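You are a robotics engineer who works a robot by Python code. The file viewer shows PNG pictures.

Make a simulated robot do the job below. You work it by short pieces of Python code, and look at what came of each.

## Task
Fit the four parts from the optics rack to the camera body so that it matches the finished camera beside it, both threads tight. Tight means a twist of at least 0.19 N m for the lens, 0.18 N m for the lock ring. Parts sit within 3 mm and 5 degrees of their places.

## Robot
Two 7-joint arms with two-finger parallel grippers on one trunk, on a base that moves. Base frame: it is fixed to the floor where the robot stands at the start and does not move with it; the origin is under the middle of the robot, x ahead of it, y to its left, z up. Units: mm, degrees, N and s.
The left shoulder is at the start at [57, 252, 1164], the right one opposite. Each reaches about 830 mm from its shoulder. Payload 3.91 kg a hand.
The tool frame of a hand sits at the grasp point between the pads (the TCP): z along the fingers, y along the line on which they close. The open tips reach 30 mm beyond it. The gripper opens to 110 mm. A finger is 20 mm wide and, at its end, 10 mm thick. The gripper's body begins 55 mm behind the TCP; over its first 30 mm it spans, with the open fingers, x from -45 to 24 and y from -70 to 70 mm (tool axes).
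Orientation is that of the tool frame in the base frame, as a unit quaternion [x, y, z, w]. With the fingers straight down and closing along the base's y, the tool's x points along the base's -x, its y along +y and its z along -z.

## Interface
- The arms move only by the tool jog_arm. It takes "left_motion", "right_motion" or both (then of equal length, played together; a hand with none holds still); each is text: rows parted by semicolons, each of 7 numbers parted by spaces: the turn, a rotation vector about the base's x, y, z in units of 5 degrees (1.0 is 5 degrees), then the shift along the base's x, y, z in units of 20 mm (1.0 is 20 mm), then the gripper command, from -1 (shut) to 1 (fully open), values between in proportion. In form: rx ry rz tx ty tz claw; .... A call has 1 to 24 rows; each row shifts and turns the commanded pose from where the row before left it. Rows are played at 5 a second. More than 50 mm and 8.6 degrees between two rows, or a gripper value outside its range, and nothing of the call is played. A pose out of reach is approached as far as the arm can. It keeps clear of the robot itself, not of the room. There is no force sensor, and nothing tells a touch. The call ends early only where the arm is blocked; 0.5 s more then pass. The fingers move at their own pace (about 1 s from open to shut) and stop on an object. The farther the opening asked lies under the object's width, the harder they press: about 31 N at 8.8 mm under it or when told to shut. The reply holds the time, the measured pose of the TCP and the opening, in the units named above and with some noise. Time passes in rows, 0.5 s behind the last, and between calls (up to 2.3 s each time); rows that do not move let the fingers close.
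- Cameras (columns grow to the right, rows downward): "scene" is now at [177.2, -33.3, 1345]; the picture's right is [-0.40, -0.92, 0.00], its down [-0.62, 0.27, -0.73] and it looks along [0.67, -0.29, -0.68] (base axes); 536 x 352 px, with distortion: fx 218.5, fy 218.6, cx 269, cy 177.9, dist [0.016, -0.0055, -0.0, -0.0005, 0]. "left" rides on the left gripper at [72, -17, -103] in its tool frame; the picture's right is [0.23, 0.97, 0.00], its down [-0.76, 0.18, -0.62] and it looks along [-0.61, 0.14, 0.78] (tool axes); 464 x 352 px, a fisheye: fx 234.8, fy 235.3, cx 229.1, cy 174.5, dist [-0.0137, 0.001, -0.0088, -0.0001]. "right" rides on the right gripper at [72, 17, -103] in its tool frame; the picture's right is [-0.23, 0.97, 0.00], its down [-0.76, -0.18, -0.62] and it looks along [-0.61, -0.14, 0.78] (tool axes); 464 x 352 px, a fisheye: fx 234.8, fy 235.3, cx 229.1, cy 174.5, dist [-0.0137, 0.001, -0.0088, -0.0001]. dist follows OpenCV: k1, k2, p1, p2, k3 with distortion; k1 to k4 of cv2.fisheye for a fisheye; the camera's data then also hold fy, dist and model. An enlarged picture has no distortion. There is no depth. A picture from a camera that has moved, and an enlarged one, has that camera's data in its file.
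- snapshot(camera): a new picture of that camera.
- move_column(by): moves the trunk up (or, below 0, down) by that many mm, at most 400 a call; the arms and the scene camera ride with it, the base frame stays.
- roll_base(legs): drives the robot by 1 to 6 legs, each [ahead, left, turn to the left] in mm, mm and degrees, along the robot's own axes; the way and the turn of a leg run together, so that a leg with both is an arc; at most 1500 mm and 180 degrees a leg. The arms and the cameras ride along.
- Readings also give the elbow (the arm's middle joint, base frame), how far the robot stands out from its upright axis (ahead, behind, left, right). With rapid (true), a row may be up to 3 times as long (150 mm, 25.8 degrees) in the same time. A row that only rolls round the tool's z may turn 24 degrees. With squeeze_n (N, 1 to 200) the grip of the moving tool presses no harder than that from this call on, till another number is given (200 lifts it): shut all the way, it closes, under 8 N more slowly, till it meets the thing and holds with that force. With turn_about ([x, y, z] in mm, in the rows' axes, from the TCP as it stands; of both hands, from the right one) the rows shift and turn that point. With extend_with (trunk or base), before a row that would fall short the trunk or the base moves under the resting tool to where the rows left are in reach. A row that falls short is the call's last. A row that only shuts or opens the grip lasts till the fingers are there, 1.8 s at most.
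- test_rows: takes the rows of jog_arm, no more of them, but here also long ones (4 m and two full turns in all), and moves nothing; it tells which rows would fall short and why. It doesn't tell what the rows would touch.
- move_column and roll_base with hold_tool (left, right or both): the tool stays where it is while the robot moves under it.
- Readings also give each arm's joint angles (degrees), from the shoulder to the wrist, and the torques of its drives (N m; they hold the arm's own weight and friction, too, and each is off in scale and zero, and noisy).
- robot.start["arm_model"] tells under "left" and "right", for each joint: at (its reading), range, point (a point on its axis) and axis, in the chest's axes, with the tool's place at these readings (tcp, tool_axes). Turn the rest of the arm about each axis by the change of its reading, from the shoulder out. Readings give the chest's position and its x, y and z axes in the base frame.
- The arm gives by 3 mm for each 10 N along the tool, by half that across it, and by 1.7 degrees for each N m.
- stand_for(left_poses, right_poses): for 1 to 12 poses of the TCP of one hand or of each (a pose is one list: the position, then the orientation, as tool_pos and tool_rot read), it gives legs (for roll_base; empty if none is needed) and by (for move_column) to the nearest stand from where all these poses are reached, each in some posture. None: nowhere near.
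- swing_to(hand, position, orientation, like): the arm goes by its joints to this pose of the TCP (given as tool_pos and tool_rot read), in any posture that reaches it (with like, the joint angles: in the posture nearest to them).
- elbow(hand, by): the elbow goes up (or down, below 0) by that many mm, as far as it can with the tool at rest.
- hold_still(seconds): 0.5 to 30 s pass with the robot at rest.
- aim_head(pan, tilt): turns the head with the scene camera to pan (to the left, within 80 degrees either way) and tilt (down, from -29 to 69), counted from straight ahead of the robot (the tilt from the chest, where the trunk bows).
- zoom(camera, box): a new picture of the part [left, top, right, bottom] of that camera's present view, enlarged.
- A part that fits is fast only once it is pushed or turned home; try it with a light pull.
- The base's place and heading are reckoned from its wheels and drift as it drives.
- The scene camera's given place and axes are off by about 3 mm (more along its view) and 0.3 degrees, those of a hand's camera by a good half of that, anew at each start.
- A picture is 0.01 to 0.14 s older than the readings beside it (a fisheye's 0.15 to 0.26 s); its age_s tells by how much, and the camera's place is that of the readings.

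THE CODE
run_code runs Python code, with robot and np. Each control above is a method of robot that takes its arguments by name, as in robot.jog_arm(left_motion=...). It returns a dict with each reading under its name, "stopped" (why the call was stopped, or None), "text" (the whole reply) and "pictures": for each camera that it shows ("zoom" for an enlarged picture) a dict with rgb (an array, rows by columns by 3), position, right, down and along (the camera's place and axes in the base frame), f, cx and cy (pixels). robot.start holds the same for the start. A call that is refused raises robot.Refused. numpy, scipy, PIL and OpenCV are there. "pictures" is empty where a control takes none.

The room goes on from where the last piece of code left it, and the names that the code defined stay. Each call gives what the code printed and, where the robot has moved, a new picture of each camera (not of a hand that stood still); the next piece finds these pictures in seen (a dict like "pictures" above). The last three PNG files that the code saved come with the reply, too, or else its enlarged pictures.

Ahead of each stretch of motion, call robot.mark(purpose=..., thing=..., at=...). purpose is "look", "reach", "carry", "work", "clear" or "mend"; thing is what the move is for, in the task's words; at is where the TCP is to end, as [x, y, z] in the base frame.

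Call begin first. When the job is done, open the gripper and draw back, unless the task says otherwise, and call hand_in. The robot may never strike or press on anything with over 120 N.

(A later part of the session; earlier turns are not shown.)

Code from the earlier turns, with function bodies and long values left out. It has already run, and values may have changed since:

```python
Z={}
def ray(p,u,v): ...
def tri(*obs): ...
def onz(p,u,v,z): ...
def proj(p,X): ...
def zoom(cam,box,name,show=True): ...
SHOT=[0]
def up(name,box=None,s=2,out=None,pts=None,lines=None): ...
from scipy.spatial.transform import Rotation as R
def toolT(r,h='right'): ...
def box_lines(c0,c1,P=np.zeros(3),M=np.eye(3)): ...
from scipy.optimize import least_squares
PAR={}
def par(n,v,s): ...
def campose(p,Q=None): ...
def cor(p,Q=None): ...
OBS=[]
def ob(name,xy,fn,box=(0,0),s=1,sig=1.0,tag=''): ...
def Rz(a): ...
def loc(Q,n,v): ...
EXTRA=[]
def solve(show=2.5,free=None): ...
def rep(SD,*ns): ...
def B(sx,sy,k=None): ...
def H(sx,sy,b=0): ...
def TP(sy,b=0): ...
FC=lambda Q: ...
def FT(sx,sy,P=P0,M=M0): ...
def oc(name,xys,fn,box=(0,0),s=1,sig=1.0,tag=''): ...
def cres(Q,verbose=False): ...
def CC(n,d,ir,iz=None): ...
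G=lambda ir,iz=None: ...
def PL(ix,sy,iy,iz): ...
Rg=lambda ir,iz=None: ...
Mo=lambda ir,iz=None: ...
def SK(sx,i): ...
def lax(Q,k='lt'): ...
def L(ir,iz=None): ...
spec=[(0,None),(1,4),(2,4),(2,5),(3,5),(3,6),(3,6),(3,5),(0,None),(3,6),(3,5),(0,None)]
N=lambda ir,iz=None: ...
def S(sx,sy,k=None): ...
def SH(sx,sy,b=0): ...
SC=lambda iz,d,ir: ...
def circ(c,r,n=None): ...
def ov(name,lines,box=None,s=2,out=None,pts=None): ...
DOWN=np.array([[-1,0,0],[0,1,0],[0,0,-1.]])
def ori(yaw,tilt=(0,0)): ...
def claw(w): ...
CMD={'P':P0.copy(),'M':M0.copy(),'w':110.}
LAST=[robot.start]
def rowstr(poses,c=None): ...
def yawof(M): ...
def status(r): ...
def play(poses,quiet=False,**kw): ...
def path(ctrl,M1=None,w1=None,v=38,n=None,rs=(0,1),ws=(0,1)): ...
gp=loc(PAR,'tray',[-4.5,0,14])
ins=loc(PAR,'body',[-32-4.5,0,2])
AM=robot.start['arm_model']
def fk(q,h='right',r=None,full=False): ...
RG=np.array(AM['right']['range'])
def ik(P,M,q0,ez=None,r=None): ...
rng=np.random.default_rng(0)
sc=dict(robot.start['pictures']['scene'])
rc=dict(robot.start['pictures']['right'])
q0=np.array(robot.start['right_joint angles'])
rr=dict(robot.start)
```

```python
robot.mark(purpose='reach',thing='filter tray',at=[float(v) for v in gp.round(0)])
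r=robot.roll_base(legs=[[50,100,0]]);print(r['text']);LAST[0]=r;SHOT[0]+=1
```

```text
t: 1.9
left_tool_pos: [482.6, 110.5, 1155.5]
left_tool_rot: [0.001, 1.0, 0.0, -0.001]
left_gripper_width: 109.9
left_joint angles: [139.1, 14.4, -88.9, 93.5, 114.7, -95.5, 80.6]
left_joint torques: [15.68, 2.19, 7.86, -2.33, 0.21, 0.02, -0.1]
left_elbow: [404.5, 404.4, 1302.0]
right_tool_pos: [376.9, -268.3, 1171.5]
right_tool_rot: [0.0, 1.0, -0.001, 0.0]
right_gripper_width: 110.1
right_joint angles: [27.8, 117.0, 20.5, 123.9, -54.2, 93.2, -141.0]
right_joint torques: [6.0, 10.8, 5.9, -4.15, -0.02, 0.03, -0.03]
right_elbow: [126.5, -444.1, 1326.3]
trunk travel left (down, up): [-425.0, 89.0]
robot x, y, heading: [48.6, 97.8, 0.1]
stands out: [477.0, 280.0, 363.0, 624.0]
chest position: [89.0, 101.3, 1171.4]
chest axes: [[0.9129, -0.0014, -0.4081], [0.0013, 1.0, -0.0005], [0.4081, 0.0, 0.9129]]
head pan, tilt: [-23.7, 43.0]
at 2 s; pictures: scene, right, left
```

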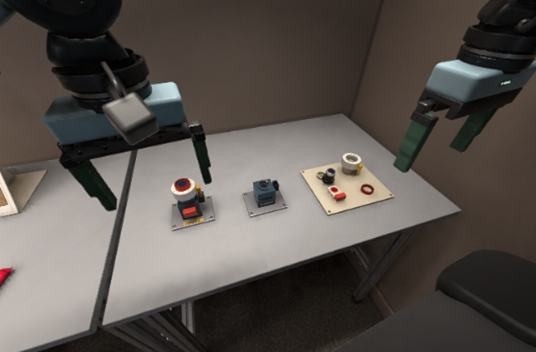

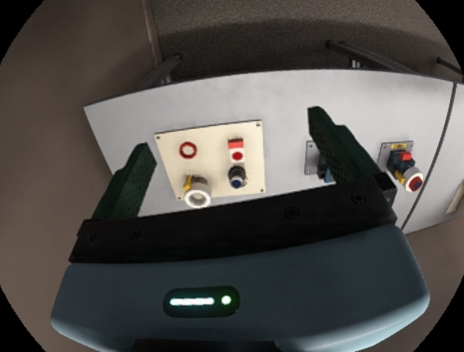

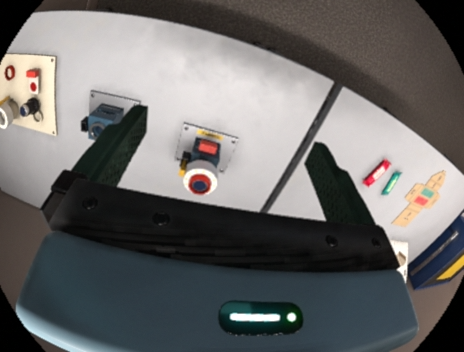

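```python
for rr_,pics in [(robot.start,robot.start['pictures']),(r,seen),(r,r['pictures'])]:
    for h in ['left','right']:
        if h in pics:
            P,M=toolT(rr_,h);print(h,M.T@(pics[h]['position']-P),'fk-P',fk(rr_[h+'_joint angles'],h,rr_)[0]-P,pics[h]['position'])
print(seen['scene']['position'])
def now(cam):
    p=dict(robot.snapshot(camera=cam)['pictures'][cam]);p['cam']=cam;p['shot']=SHOT[0];return p
def zat(cam,X,rad,name):
    p=cor(now(cam));X=np.array(X,float)
    uv=proj(p,X+rad*np.array([p['right'],-p['right'],p['down'],-p['down']]))
    lo=uv.min(0);hi=uv.max(0);H_,W_=p['rgb'].shape[:2]
    return zoom(cam,[max(lo[0],0),max(lo[1],0),min(hi[0],W_),min(hi[1],H_)],name,False)
def model(Q=None):
    Q=Q or PAR;Ls={}
    b=Q['bd'];Mb=Rz(Q['body'][3]);Pb=Q['body'][:3]
    Ls['body']=box_lines([-b[0],-b[0],-b[1]],[b[0],b[0],0],Pb,Mb)+box_lines([-b[0],-b[0],-b[3]],[-b[0],b[0],-b[2]],Pb,Mb)+[circ(*Mo(0,2)(Q)),circ(*Mo(1,2)(Q))]+box_lines([-Q['sd'][0],-Q['sd'][2],Q['sd'][3]],[Q['sd'][0],-Q['sd'][1],Q['sd'][3]],Pb,Mb)
    t=Q['td'];Mt=Rz(Q['tray'][3]);Pt=Q['tray'][:3]
    Ls['tray']=box_lines([-t[0],-t[1],-t[2]],[t[0],t[1],0],Pt,Mt)+box_lines([t[0],-t[4],-t[5]-t[6]],[t[3],t[4],-t[5]],Pt,Mt)+[circ(FC(Q),11)]
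    Ls['lens']=[circ(*L(*sp)(Q)) for sp in spec[:6]]
    Ls['light']=[circ(*G(0)(Q)),circ(*G(1)(Q)),circ(*G(1,2)(Q)),circ(*G(3)(Q))]+box_lines([Q['pd'][5],-Q['pd'][6],-Q['pd'][7]],[Q['pd'][4],Q['pd'][6],-Q['pd'][3]],Q['light'][:3],Rz(Q['light'][3]))+box_lines([28,-Q['pd'][1],-Q['pd'][3]],[Q['pd'][0],Q['pd'][1],-Q['pd'][2]],Q['light'][:3],Rz(Q['light'][3]))
    Ls['ring']=[circ(*Rg(0)(Q)),circ(*Rg(1)(Q)),circ(*Rg(0,3)(Q))]
    return Ls
Ls=model();al=sum(Ls.values(),[])
zat('right',[580,-300,885],65,'r1_a');ov('r1_a',al)
zat('scene',[628,-93,900],60,'s1_b');ov('s1_b',al)
zat('right',[620,-397,900],55,'r1_c');ov('r1_c',al)
```

```text
left [  71.21  -16.8  -103.46] fk-P [ 1.48 -0.73  0.1 ] [ 360.    -6.3 1258.8]
right [  74.1   17.6 -103.7] fk-P [ 0.08  1.31 -0.56] [ 253.2 -353.4 1273.9]
left [  72.18  -16.44 -103.86] fk-P [ 0.18 -0.24  0.01] [ 410.6   94.2 1259.5]
right [  72.2    15.3  -102.23] fk-P [ 0.29 -0.76 -1.44] [ 304.7 -252.8 1273.7]
[ 227.7   68.  1345. ]
at 2 s; pictures: ov_r1_a.png, ov_s1_b.png, ov_r1_c.png
```

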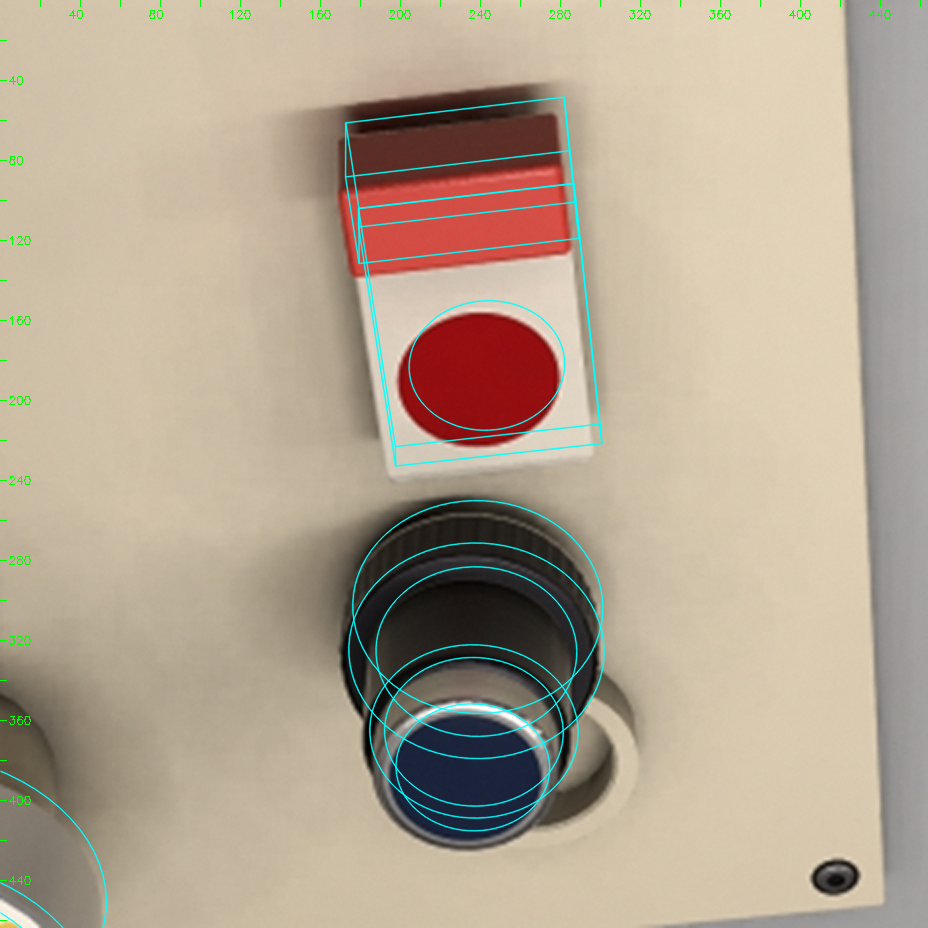

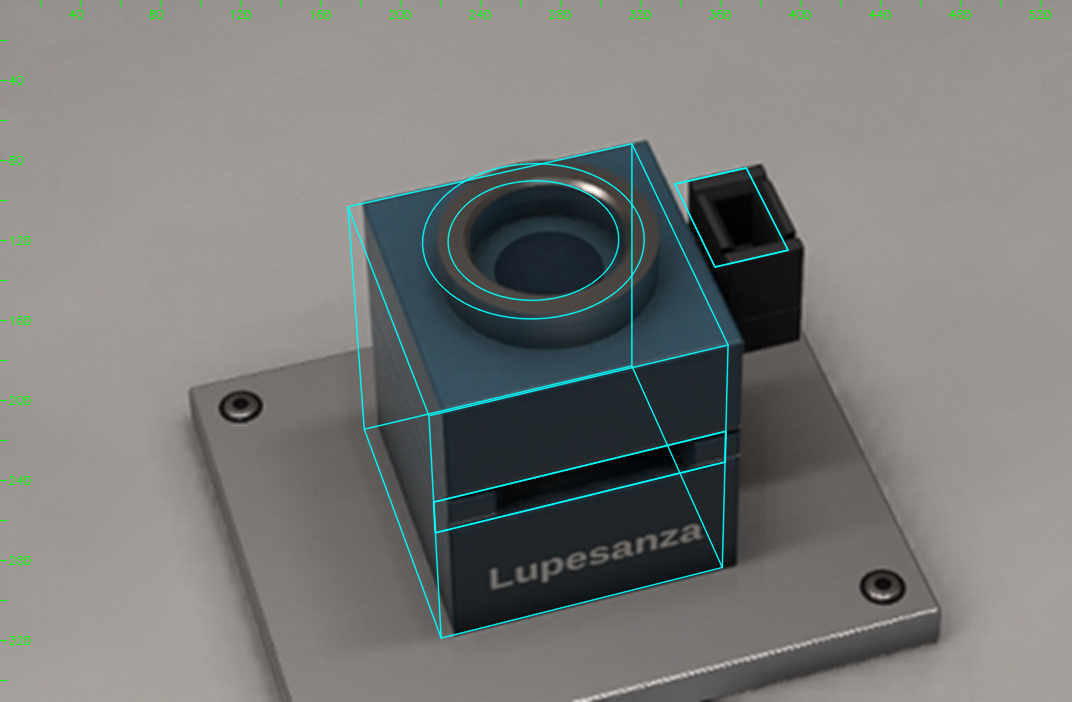

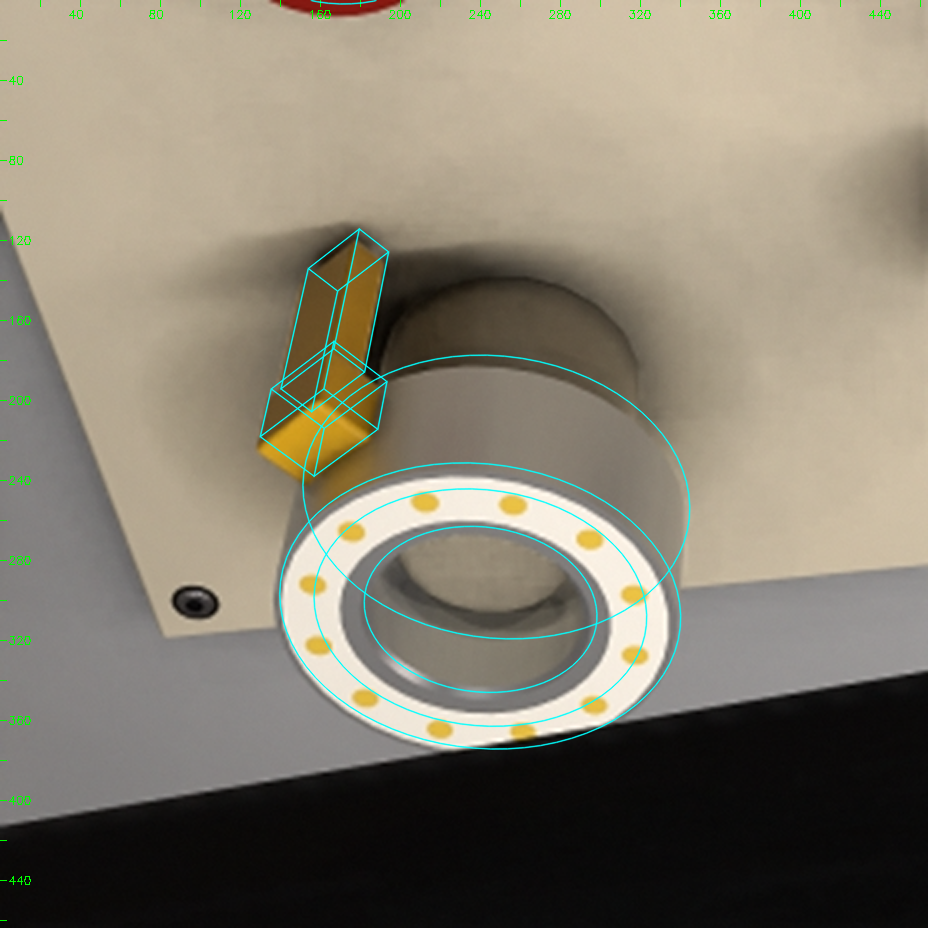

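```python
AN=np.array([[-0.2268,0.974,0.0],[-0.7620,-0.1776,-0.6227],[-0.6065,-0.1412,0.7824]]).T
u_,_,v_=np.linalg.svd(AN);AN=u_@v_;CN=np.array([72,17,-103.])
par('base0',[0,0,0],[3,3,.3])
def rawpose(p,Q):
    A=np.stack([p['right'],p['down'],p['along']],1);o=np.array(p['position'],float)
    k='n_%s_%s'%(p['cam'],p['shot'])
    if k in Q: o=o+Q[k][:3];A=R.from_rotvec(np.radians(Q[k][3:])).as_matrix()@A
    if p['shot']==0:
        b=Q['base0'];o=Rz(b[2])@o+[b[0],b[1],0];A=Rz(b[2])@A
    return o,A
def campose(p,Q=None):
    Q=Q or PAR;o,A=rawpose(p,Q);e=Q['c_'+p['cam']]
    return o+A@e[:3],A@R.from_rotvec(np.radians(e[3:])).as_matrix()
def toolpose(p,Q=None):
    if isinstance(p,str): p=Z[p]
    o,A=rawpose(p,Q or PAR);M=A@AN.T;return o-M@CN,M
def noise(cam,shot): par('n_%s_%d'%(cam,shot),[0]*6,[.3]*3+[.04]*3 if cam=='scene' else [.7]*3+[.07]*3)
for c in ['scene','left','right']: noise(c,0);noise(c,1)
def FT(sx,sy,pic='r_f1'):
    def f(Q):
        P,M=toolpose(pic,Q);return P+M@(Q['ft']*[sx,sy,1])
    return f
fs=[(1,1),(-1,1),(1,-1),(-1,-1),(-1,-1),(1,-1)];k=0
for i,o in enumerate(OBS):
    if o[4]=='f': OBS[i]=(o[0],o[1],FT(*fs[k]),o[3],'f');k+=1
for xy,f in [((338,189),H(-1,-1)),((561,163),H(-1,1)),((352,278),H(1,-1)),((572,253),H(1,1)),((557,113),H(-1,1,1)),((388,480),TP(-1)),((595,455),TP(1)),((479,379),FC)]: ob('r1_a',xy,f,s=2,tag='tray')
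for xy,f in [((363,203),B(1,1)),((647,140),B(1,-1)),((443,411),B(-1,1)),((743,342),B(-1,-1)),((455,634),B(-1,1,1)),((737,565),B(-1,-1,1)),((378,425),B(1,1,1)),((690,181),SK(1,1)),((762,164),SK(1,2)),((803,247),SK(-1,2))]: ob('s1_b',xy,f,s=2,tag='body')
ob('s1_b',(241,405),lambda Q:np.r_[Q['bodyBL'],Q['zs'][1]],s=2,sig=1.5)
oc('r1_c',[(425,502),(513,504),(589,539),(634,594),(635,655),(594,705),(440,729),(365,697),(318,645),(313,584),(351,531)],G(0),s=2,sig=.6)
ob('r1_c',(257,450),PL(0,1,1,2),s=2,tag='plug');ob('r1_c',(322,402),PL(0,-1,1,2),s=2,tag='plug')
SD=solve();rep(SD,'base0','c_scene','c_right','c_left','zs','body','tray','lens','lt','light','ring','ft')
up('r1_a',[150,230,330,440],4.5)
```

```text
rms 0.4700499131118533
base0 [ 0.69 -1.5  -0.05] +- [0.85 1.19 0.1 ]
c_scene [ 3.24 -3.13  3.91  0.25 -0.07 -0.08] +- [1.44 1.09 1.52 0.1  0.12 0.09]
c_right [ 1.27  0.01 -4.02  0.   -0.04  0.06] +- [0.38 0.51 0.97 0.1  0.11 0.09]
c_left [-0.06 -0.38  0.89 -0.05 -0.03 -0.05] +- [1.41 1.2  1.21 0.11 0.1  0.1 ]
zs [865.33 864.38] +- [2.01 2.5 ]
body [626.82 -95.04 919.69  -5.7 ] +- [1.82 1.09 1.97 0.17]
tray [ 536.69 -293.    887.42   -5.66] +- [1.31 0.93 1.89 0.18]
lens [ 611.2  -308.3   913.27] +- [1.6  1.03 1.83]
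lt [ 1.15 -6.79] +- [0.4  0.66]
light [ 630.66 -398.4   919.79 -151.32] +- [1.72 1.31 1.82 0.71]
ring [ 535.23 -393.74  876.13] +- [1.4  1.22 2.01]
ft [ 9.93 55.29 30.12] +- [0.18 0.34 0.57]
at 2 s; pictures: up_r1_a.png
```

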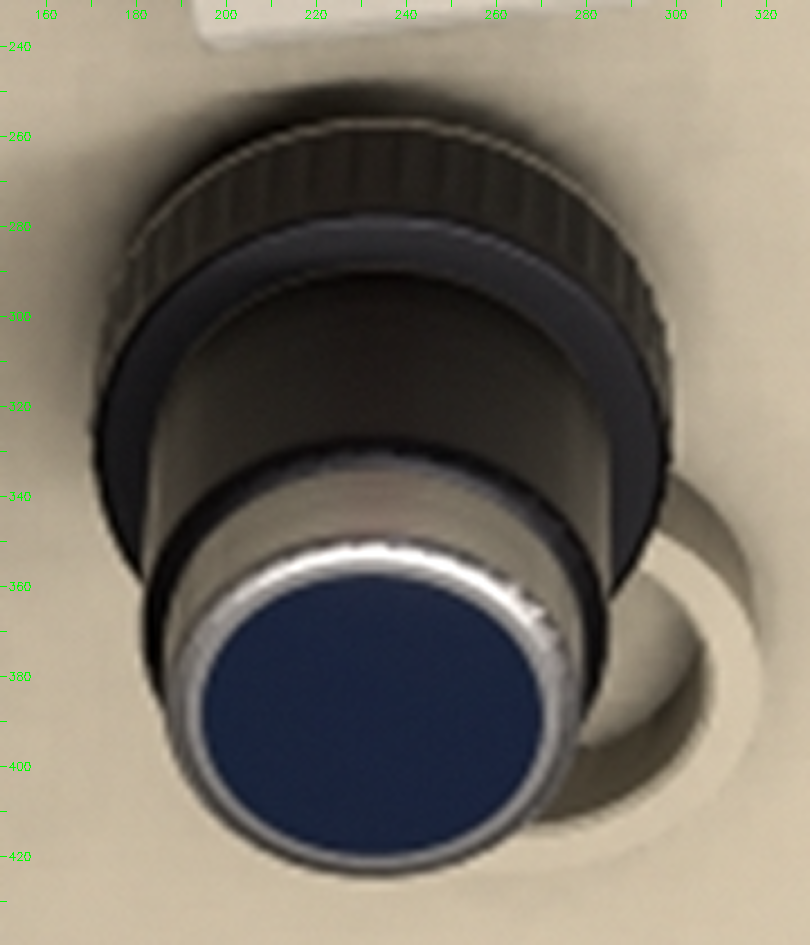

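```python
a=dict(box=(150,230),s=4.5)
oc('r1_a',[(201,712),(545,716),(372,574),(372,856)],L(0),**a)
oc('r1_a',[(380,116),(200,180),(560,180)],L(3,6),**a);oc('r1_a',[(380,213),(92,440),(672,440)],L(3,5),**a);oc('r1_a',[(378,270)],L(2,5),**a);oc('r1_a',[(140,620),(610,625)],L(2,4),**a)
gp=loc(PAR,'tray',[-4.5,0,14]);pre=gp+[0,0,60]
q1,e,el=ik(pre,ori(-5.66),np.array([112,62,-90,102,-90,90,-139.]),1160);print(q1,e,el)
robot.mark(purpose='reach',thing='filter tray',at=[float(v) for v in gp.round(0)])
r=robot.swing_to(hand='right',position=[float(v) for v in pre],orientation=[float(v) for v in R.from_matrix(ori(-5.66)).as_quat()],like=[float(v) for v in q1])
CMD.update(P=pre.copy(),M=ori(-5.66));LAST[0]=r;SHOT[0]+=1;print(r['text']);status(r)
```

```text
[ 112.93   66.99  -90.58  102.36  -90.77   88.47 -139.04] 1.3766469151758065e-06 [ 264.3  -445.53 1160.  ]
t: 6.2
left_tool_pos: [482.2, 110.1, 1155.9]
left_tool_rot: [0.001, 1.0, 0.0, -0.001]
left_gripper_width: 109.9
left_joint angles: [139.1, 14.4, -88.5, 93.5, 114.6, -95.9, 80.7]
left_joint torques: [15.65, 2.02, 7.7, -2.38, 0.18, 0.05, -0.09]
left_elbow: [407.1, 406.0, 1301.0]
right_tool_pos: [532.5, -292.4, 961.6]
right_tool_rot: [0.051, 0.999, 0.001, -0.001]
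right_gripper_width: 110.1
right_joint angles: [111.1, 67.0, -87.8, 102.3, -91.1, 89.5, -138.9]
right_joint torques: [11.85, 1.0, 7.96, 0.07, -0.1, -0.06, -0.06]
right_elbow: [264.9, -447.6, 1153.7]
trunk travel left (down, up): [-425.0, 89.0]
robot x, y, heading: [48.7, 98.0, 0.1]
stands out: [534.0, 281.0, 363.0, 614.0]
chest position: [90.5, 101.8, 1170.5]
chest axes: [[0.9118, -0.0013, -0.4107], [0.0014, 1.0, 0.0], [0.4107, -0.0005, 0.9118]]
head pan, tilt: [-23.7, 43.0]
t 6.2 stop None P [ 532.5 -292.4  961.6] dP [0.28 0.16 0.18] yaw -5.85 dR [ 0.12  0.11 -0.18] w 110.1
   q [ 111.1   67.   -87.8  102.3  -91.1   89.5 -138.9] tau [11.85  1.    7.96  0.07 -0.1  -0.06 -0.06]
at 6 s; pictures: scene, right
```

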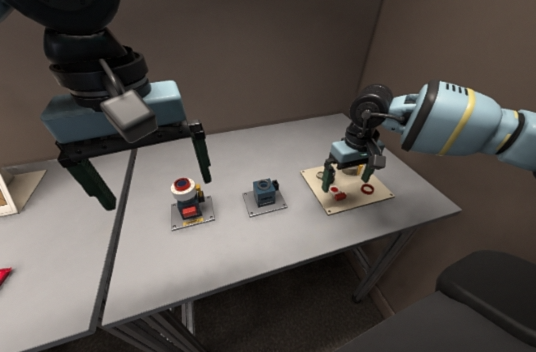

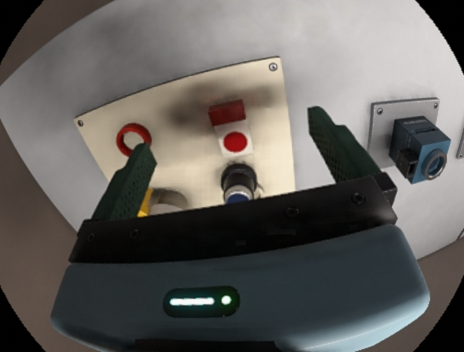

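```python
Ls=model();al=sum(Ls.values(),[])
noise('right',2);noise('scene',2)
zat('right',[558,-295,880],36,'r2_t');up('r2_t')
zat('right',[612,-308,890],32,'r2_l');up('r2_l')
zat('right',[627,-95,895],55,'r2_b');up('r2_b')
print(toolpose('r2_t')[0]-CMD['P'], fk(r['right_joint angles'])[0]-CMD['P'])
```

```text
[-0.72 -0.51 -0.27] [1.34 0.85 0.35]
at 6 s; pictures: up_r2_t.png, up_r2_l.png, up_r2_b.png
```

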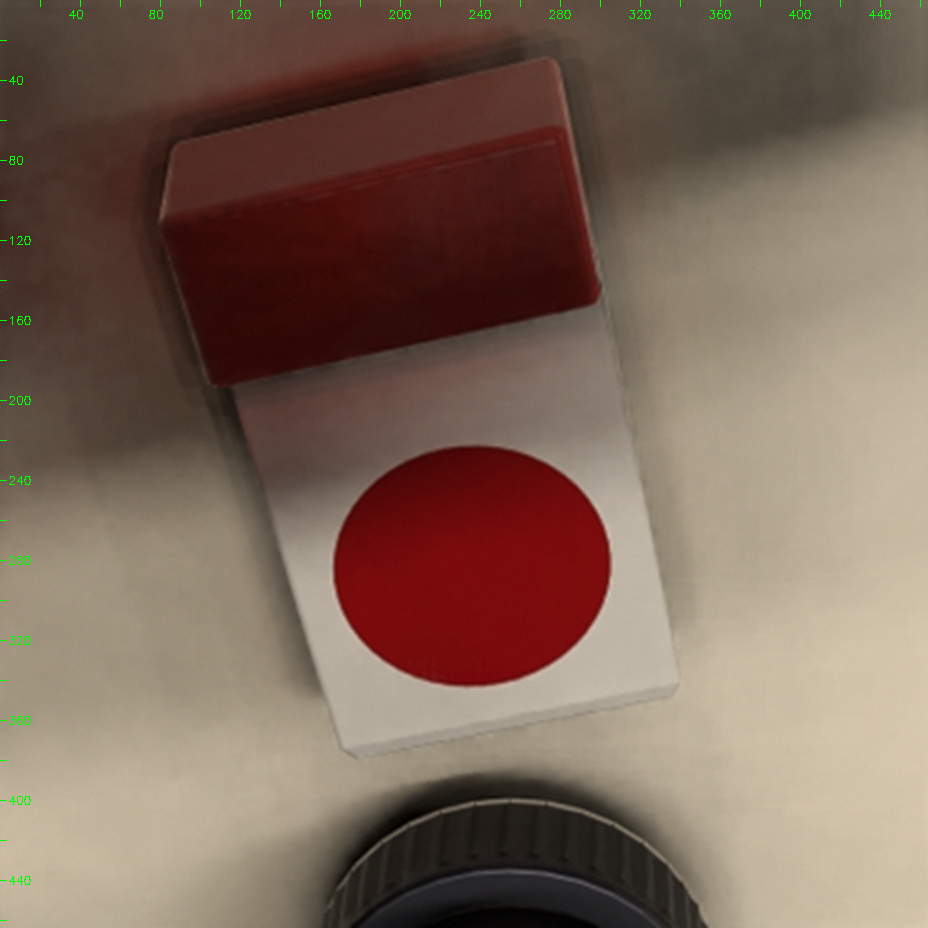

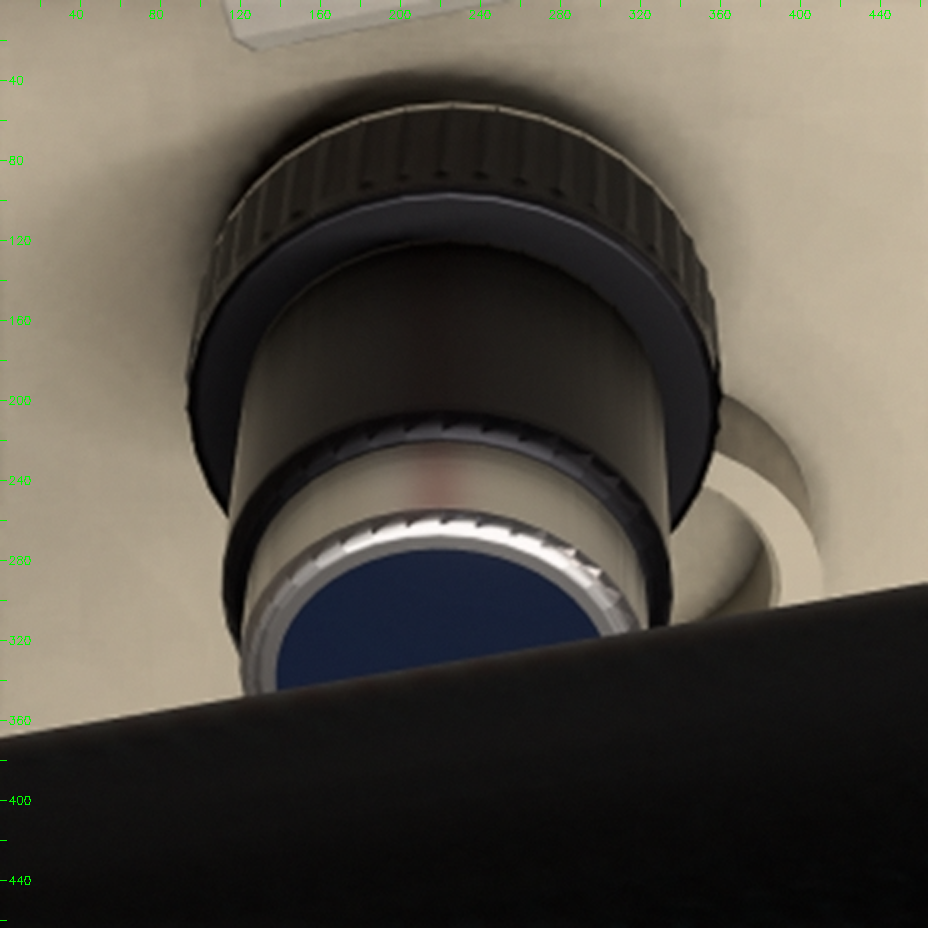

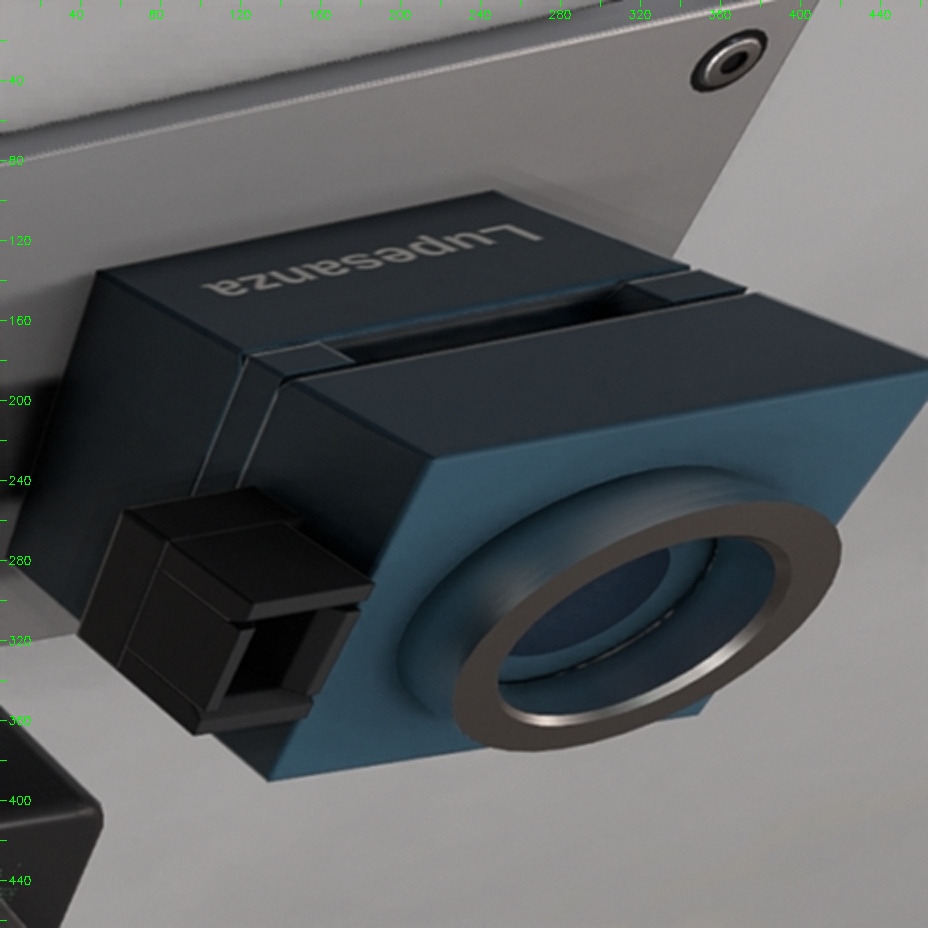

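```python
def tie(pic,r=None,cmd=True):
    r=r or LAST[0];P,M=toolT(r);Pc,Mc=CMD['P'].copy(),CMD['M'].copy()
    def g(Q):
        p,m=toolpose(pic,Q)
        e=[(p-P)/.8,np.degrees(R.from_matrix(m@M.T).as_rotvec())/.1]
        if cmd: e+=[(p-Pc)/.6,np.degrees(R.from_matrix(m@Mc.T).as_rotvec())/.2]
        return np.concatenate(e)
    EXTRA.append(g)
tie('r2_t')
for xy,f in [((159,220),H(-1,-1)),((566,124),H(-1,1)),((211,390),H(1,-1)),((603,301),H(1,1)),((554,55),H(-1,1,1)),((174,143),H(-1,-1,1)),((346,762),TP(-1)),((682,693),TP(1))]: ob('r2_t',xy,f,s=2,sig=1.5,tag='tray')
par('fr',[11],2);FCc=lambda Q:(FC(Q),Q['fr'][0])
oc('r2_t',[(333,570),(611,563),(475,445),(470,686)],FCc,s=2)
oc('r2_l',[(455,101),(290,153),(620,162)],L(3,6),s=2,sig=1.5);oc('r2_l',[(450,192),(187,405),(722,400),(300,232)],L(3,5),s=2,sig=1.5);oc('r2_l',[(450,241),(300,293)],L(2,5),s=2,sig=1.5)
oc('r2_l',[(222,595),(672,590),(445,411)],L(2,4),s=2,sig=2);oc('r2_l',[(445,441)],L(1,4),s=2,sig=1.5);oc('r2_l',[(440,549),(276,675),(590,625)],L(0),s=2)
for xy,f in [((431,459),B(-1,-1)),((269,781),B(1,-1)),((698,715),B(1,1)),((495,189),B(-1,1,1)),((97,271),B(-1,-1,1)),((756,292),B(-1,1,2)),((287,380),B(-1,-1,2)),((690,267),B(-1,1,3)),((241,354),B(-1,-1,3)),((375,581),SK(-1,1)),((249,605),SK(-1,2)),((194,736),SK(1,2))]: ob('r2_b',xy,f,s=2,sig=1.2,tag='body')
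oc('r2_b',[(453,700),(841,548),(755,502),(535,751)],Mo(0,2),s=2);oc('r2_b',[(497,688),(791,567),(730,535),(555,727)],Mo(1,2),s=2)
ob('r2_b',(731,61),lambda Q:np.r_[Q['bodyFL'],Q['zs'][1]],s=2,sig=2)
SD=solve();cres(PAR,True);rep(SD,'base0','c_scene','c_right','zs','body','bd','md','sd','tray','td','lens','lt','ld','light','ring','ft','n_right_2')
print(toolpose('r2_t')[0]-CMD['P'])
```

```text
rms 0.5275450729290002
  big r2_t tray [172.75 380.75] [-1.06 -4.02]
  circ l_tray  [1.58 7.07 2.21]
  circ r_ring  [ 6.11 -1.82 -1.12]
base0 [ 0.63 -1.86 -0.02] +- [0.78 0.99 0.08]
c_scene [ 4.07 -3.23  4.53  0.26 -0.04 -0.07] +- [1.22 1.02 1.31 0.09 0.11 0.09]
c_right [ 1.38  0.11 -3.98  0.03 -0.08  0.08] +- [0.32 0.46 0.89 0.08 0.09 0.09]
zs [866.39 865.66] +- [1.21 1.31]
body [625.96 -96.08 920.4   -5.69] +- [0.85 0.66 1.09 0.14]
bd [24.96 54.75 20.36 27.96] +- [0.08 0.22 0.2  0.21]
md [17.96 13.75  8.15  0.31  8.95] +- [0.09 0.09 0.14 0.43 0.21]
sd [10.39 27.65 40.53  2.95] +- [0.13 0.15 0.18 0.16]
tray [ 535.98 -293.45  888.46   -5.73] +- [0.63 0.46 1.11 0.15]
td [ 6.82 14.82 14.05 47.43 14.87  9.27  5.05 31.91] +- [0.06 0.06 0.22 0.25 0.1  0.27 0.53 0.21]
lens [ 610.2  -308.78  914.21] +- [0.79 0.51 1.11]
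lt [ 1.01 -7.33] +- [0.27 0.5 ]
ld [10.72 12.77 14.97 19.02  8.97 30.2  42.66] +- [0.08 0.22 0.1  0.1  0.32 0.34 0.52]
light [ 629.79 -398.66  920.65 -151.32] +- [0.82 0.65 1.08 0.69]
ring [ 534.6  -394.01  877.12] +- [0.8  0.6  1.27]
ft [ 9.92 55.29 30.12] +- [0.18 0.32 0.57]
n_right_2 [ 0.65  0.58  0.16 -0.02  0.02  0.02] +- [0.39 0.38 0.38 0.05 0.05 0.05]
[-0.11  0.05 -0.13]
at 6 s; pictures: none, as the robot has not moved
```

```python
def mark(p,t,at): robot.mark(purpose=p,thing=t,at=[float(round(v,1)) for v in at])
def hold(w,n=1): return [(CMD['P'].copy(),CMD['M'].copy(),w)]*n
gp=loc(PAR,'tray',[-4.5,0,14.5])
mark('reach','filter tray',gp)
ps=path([gp],ori(PAR['tray'][3]),42,n=5,ws=(0,.6))
ps+=[(gp,ps[-1][1],42),(gp,ps[-1][1],0)]
r=play(ps)
if 25<r['right_gripper_width']<32:
    Z['g3']=now('right');zat('right',loc(PAR,'tray',[22,0,-8]),36,'r3_t');R3=(r,dict(CMD))
    pi=loc(PAR,'body',[-87,0,2.1]);mark('carry','filter tray',loc(PAR,'body',[-36.3,0,2.1]))
    r=play(path([gp+[0,0,45],[522,-230,945],[515,-95,924],pi],ori(PAR['body'][3])))
    up('r3_t')
```

```text
t 8.1 stop None P [ 532.2 -293.3  903.2] dP [ 0.7  -0.29  0.24] yaw -5.85 dR [ 0.12  0.11 -0.11] w 29.0
   q [ 104.7   66.3  -89.7  101.2  -95.2   82.5 -139. ] tau [12.21  2.17  8.29  0.61  0.01  0.03 -0.03]
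t 10.2 stop None P [539.9 -87.5 922.8] dP [ 0.51 -0.05  0.3 ] yaw -5.96 dR [ 0.12  0.11 -0.27] w 29.0
   q [ 106.5   41.2  -88.4  104.3  -96.4   87.9 -111. ] tau [15.02  0.87  8.11  0.99 -0.09 -0.06 -0.02]
at 10 s; pictures: scene, right, up_r3_t.png
```

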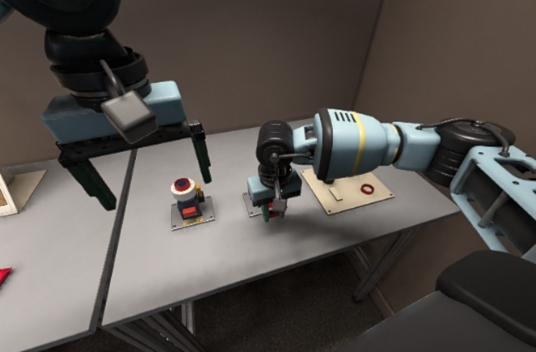

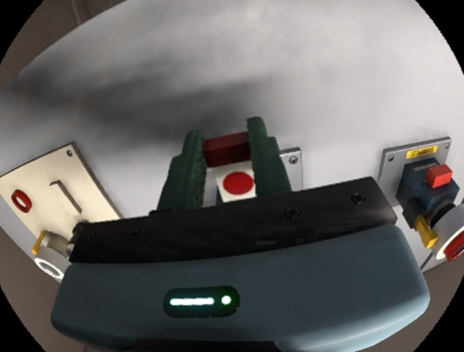

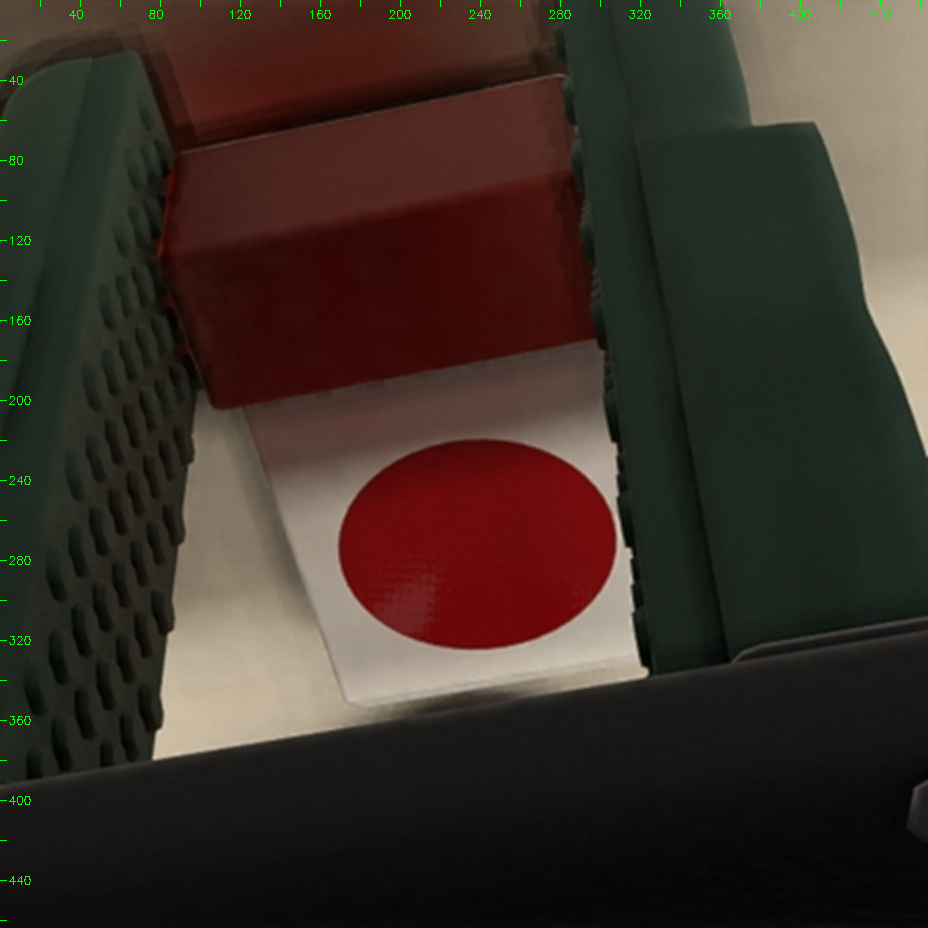

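```python
sh=SHOT[0];print(sh);noise('right',sh);noise('scene',sh)
def trayin(P,M,Q=None):
    t=PAR['td'];Mt=M@DOWN.T;Pt=P+Mt@np.array([4.5,0,-14.5])
    return box_lines([-t[0],-t[1],-t[2]],[t[0],t[1],0],Pt,Mt)+box_lines([t[0],-t[4],-t[5]-t[6]],[t[3],t[4],-t[5]],Pt,Mt)+[circ(Pt+Mt@[t[7],0,-t[5]],PAR['fr'][0])]
zat('right',[575,-88,895],55,'r4_t');tie('r4_t')
Ls=model();ll=Ls['body']+trayin(*toolpose('r4_t'))
ov('r4_t',ll);up('r4_t')
zat('scene',[590,-92,900],60,'s4');ov('s4',ll)
```

```text
4
at 10 s; pictures: ov_r4_t.png, up_r4_t.png, ov_s4.png
```

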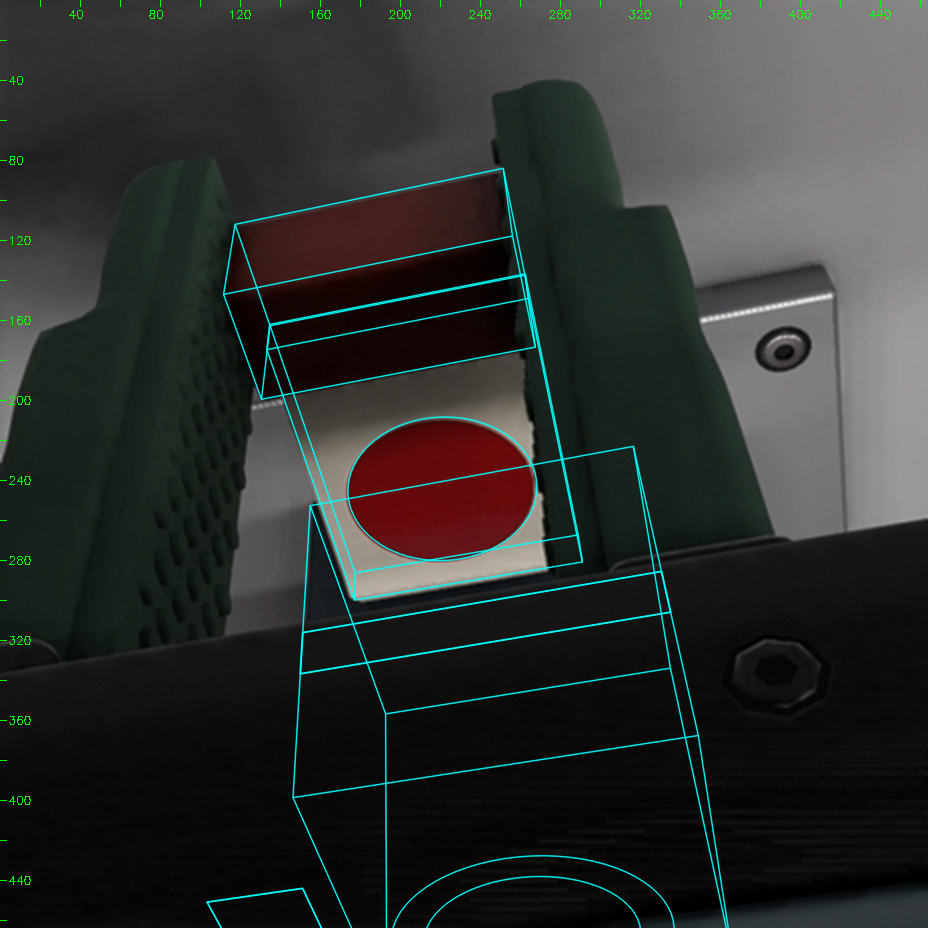

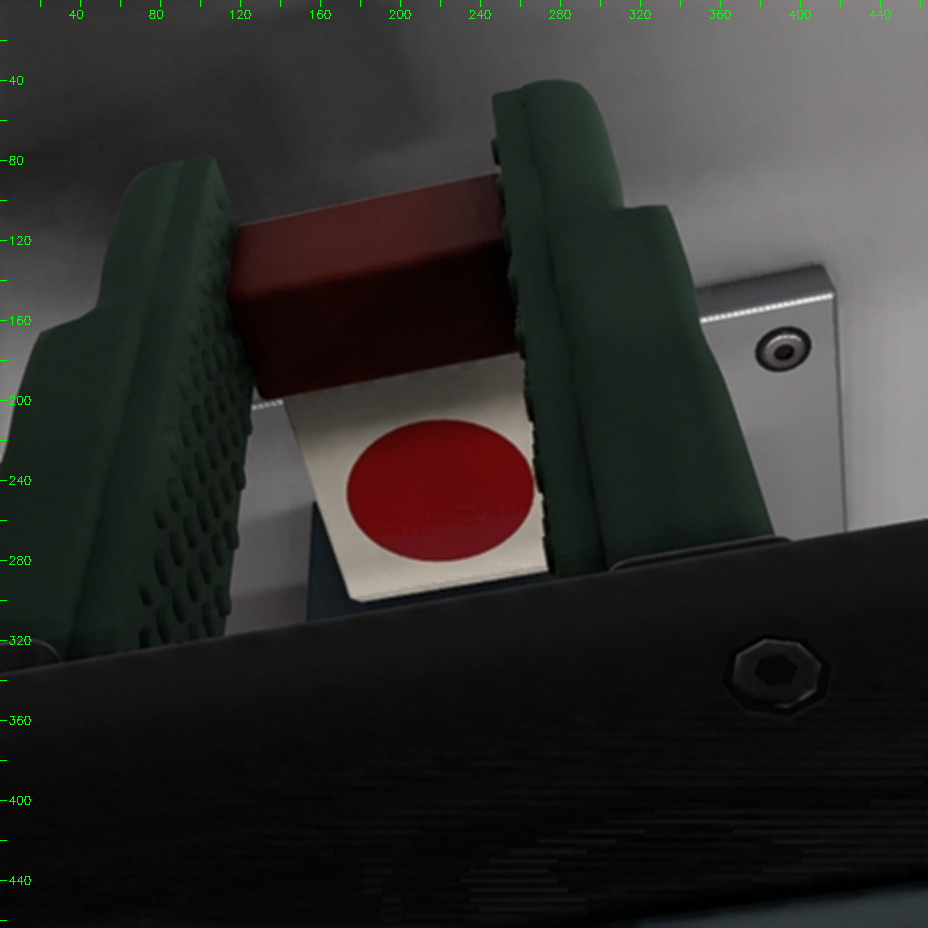

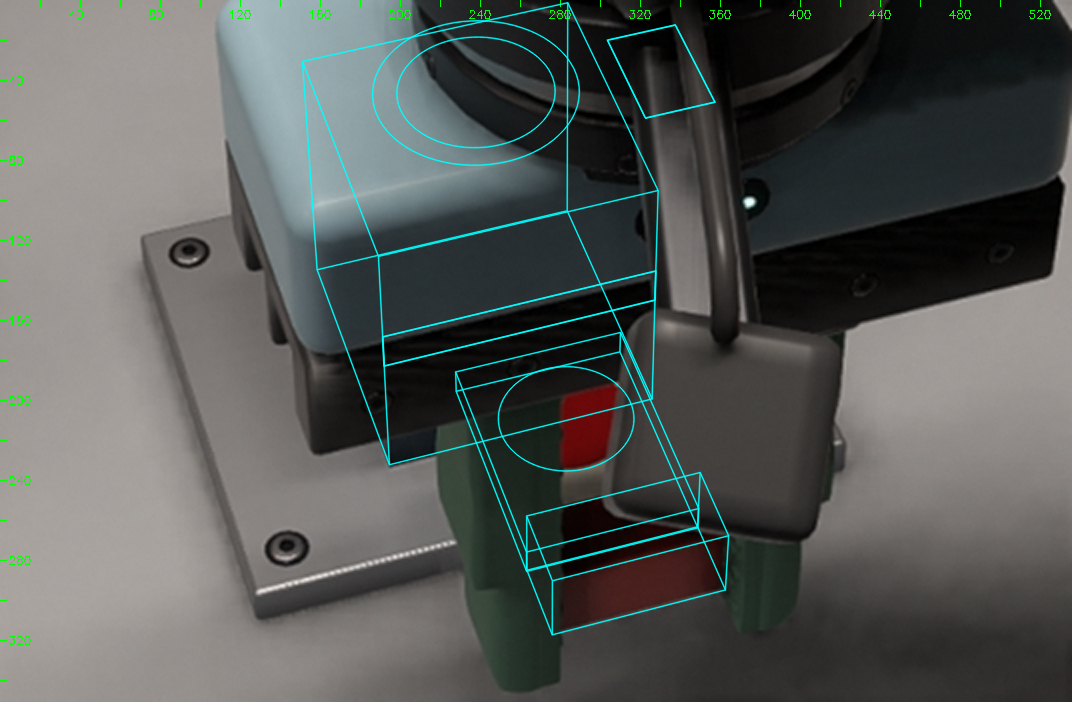

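```python
noise('left',4)
zat('left',[595,-92,895],60,'l4');ov('l4',ll);up('l4')
zat('right',[668,105,900],70,'r4_s');up('r4_s')
```

```text
at 10 s; pictures: ov_l4.png, up_l4.png, up_r4_s.png
```

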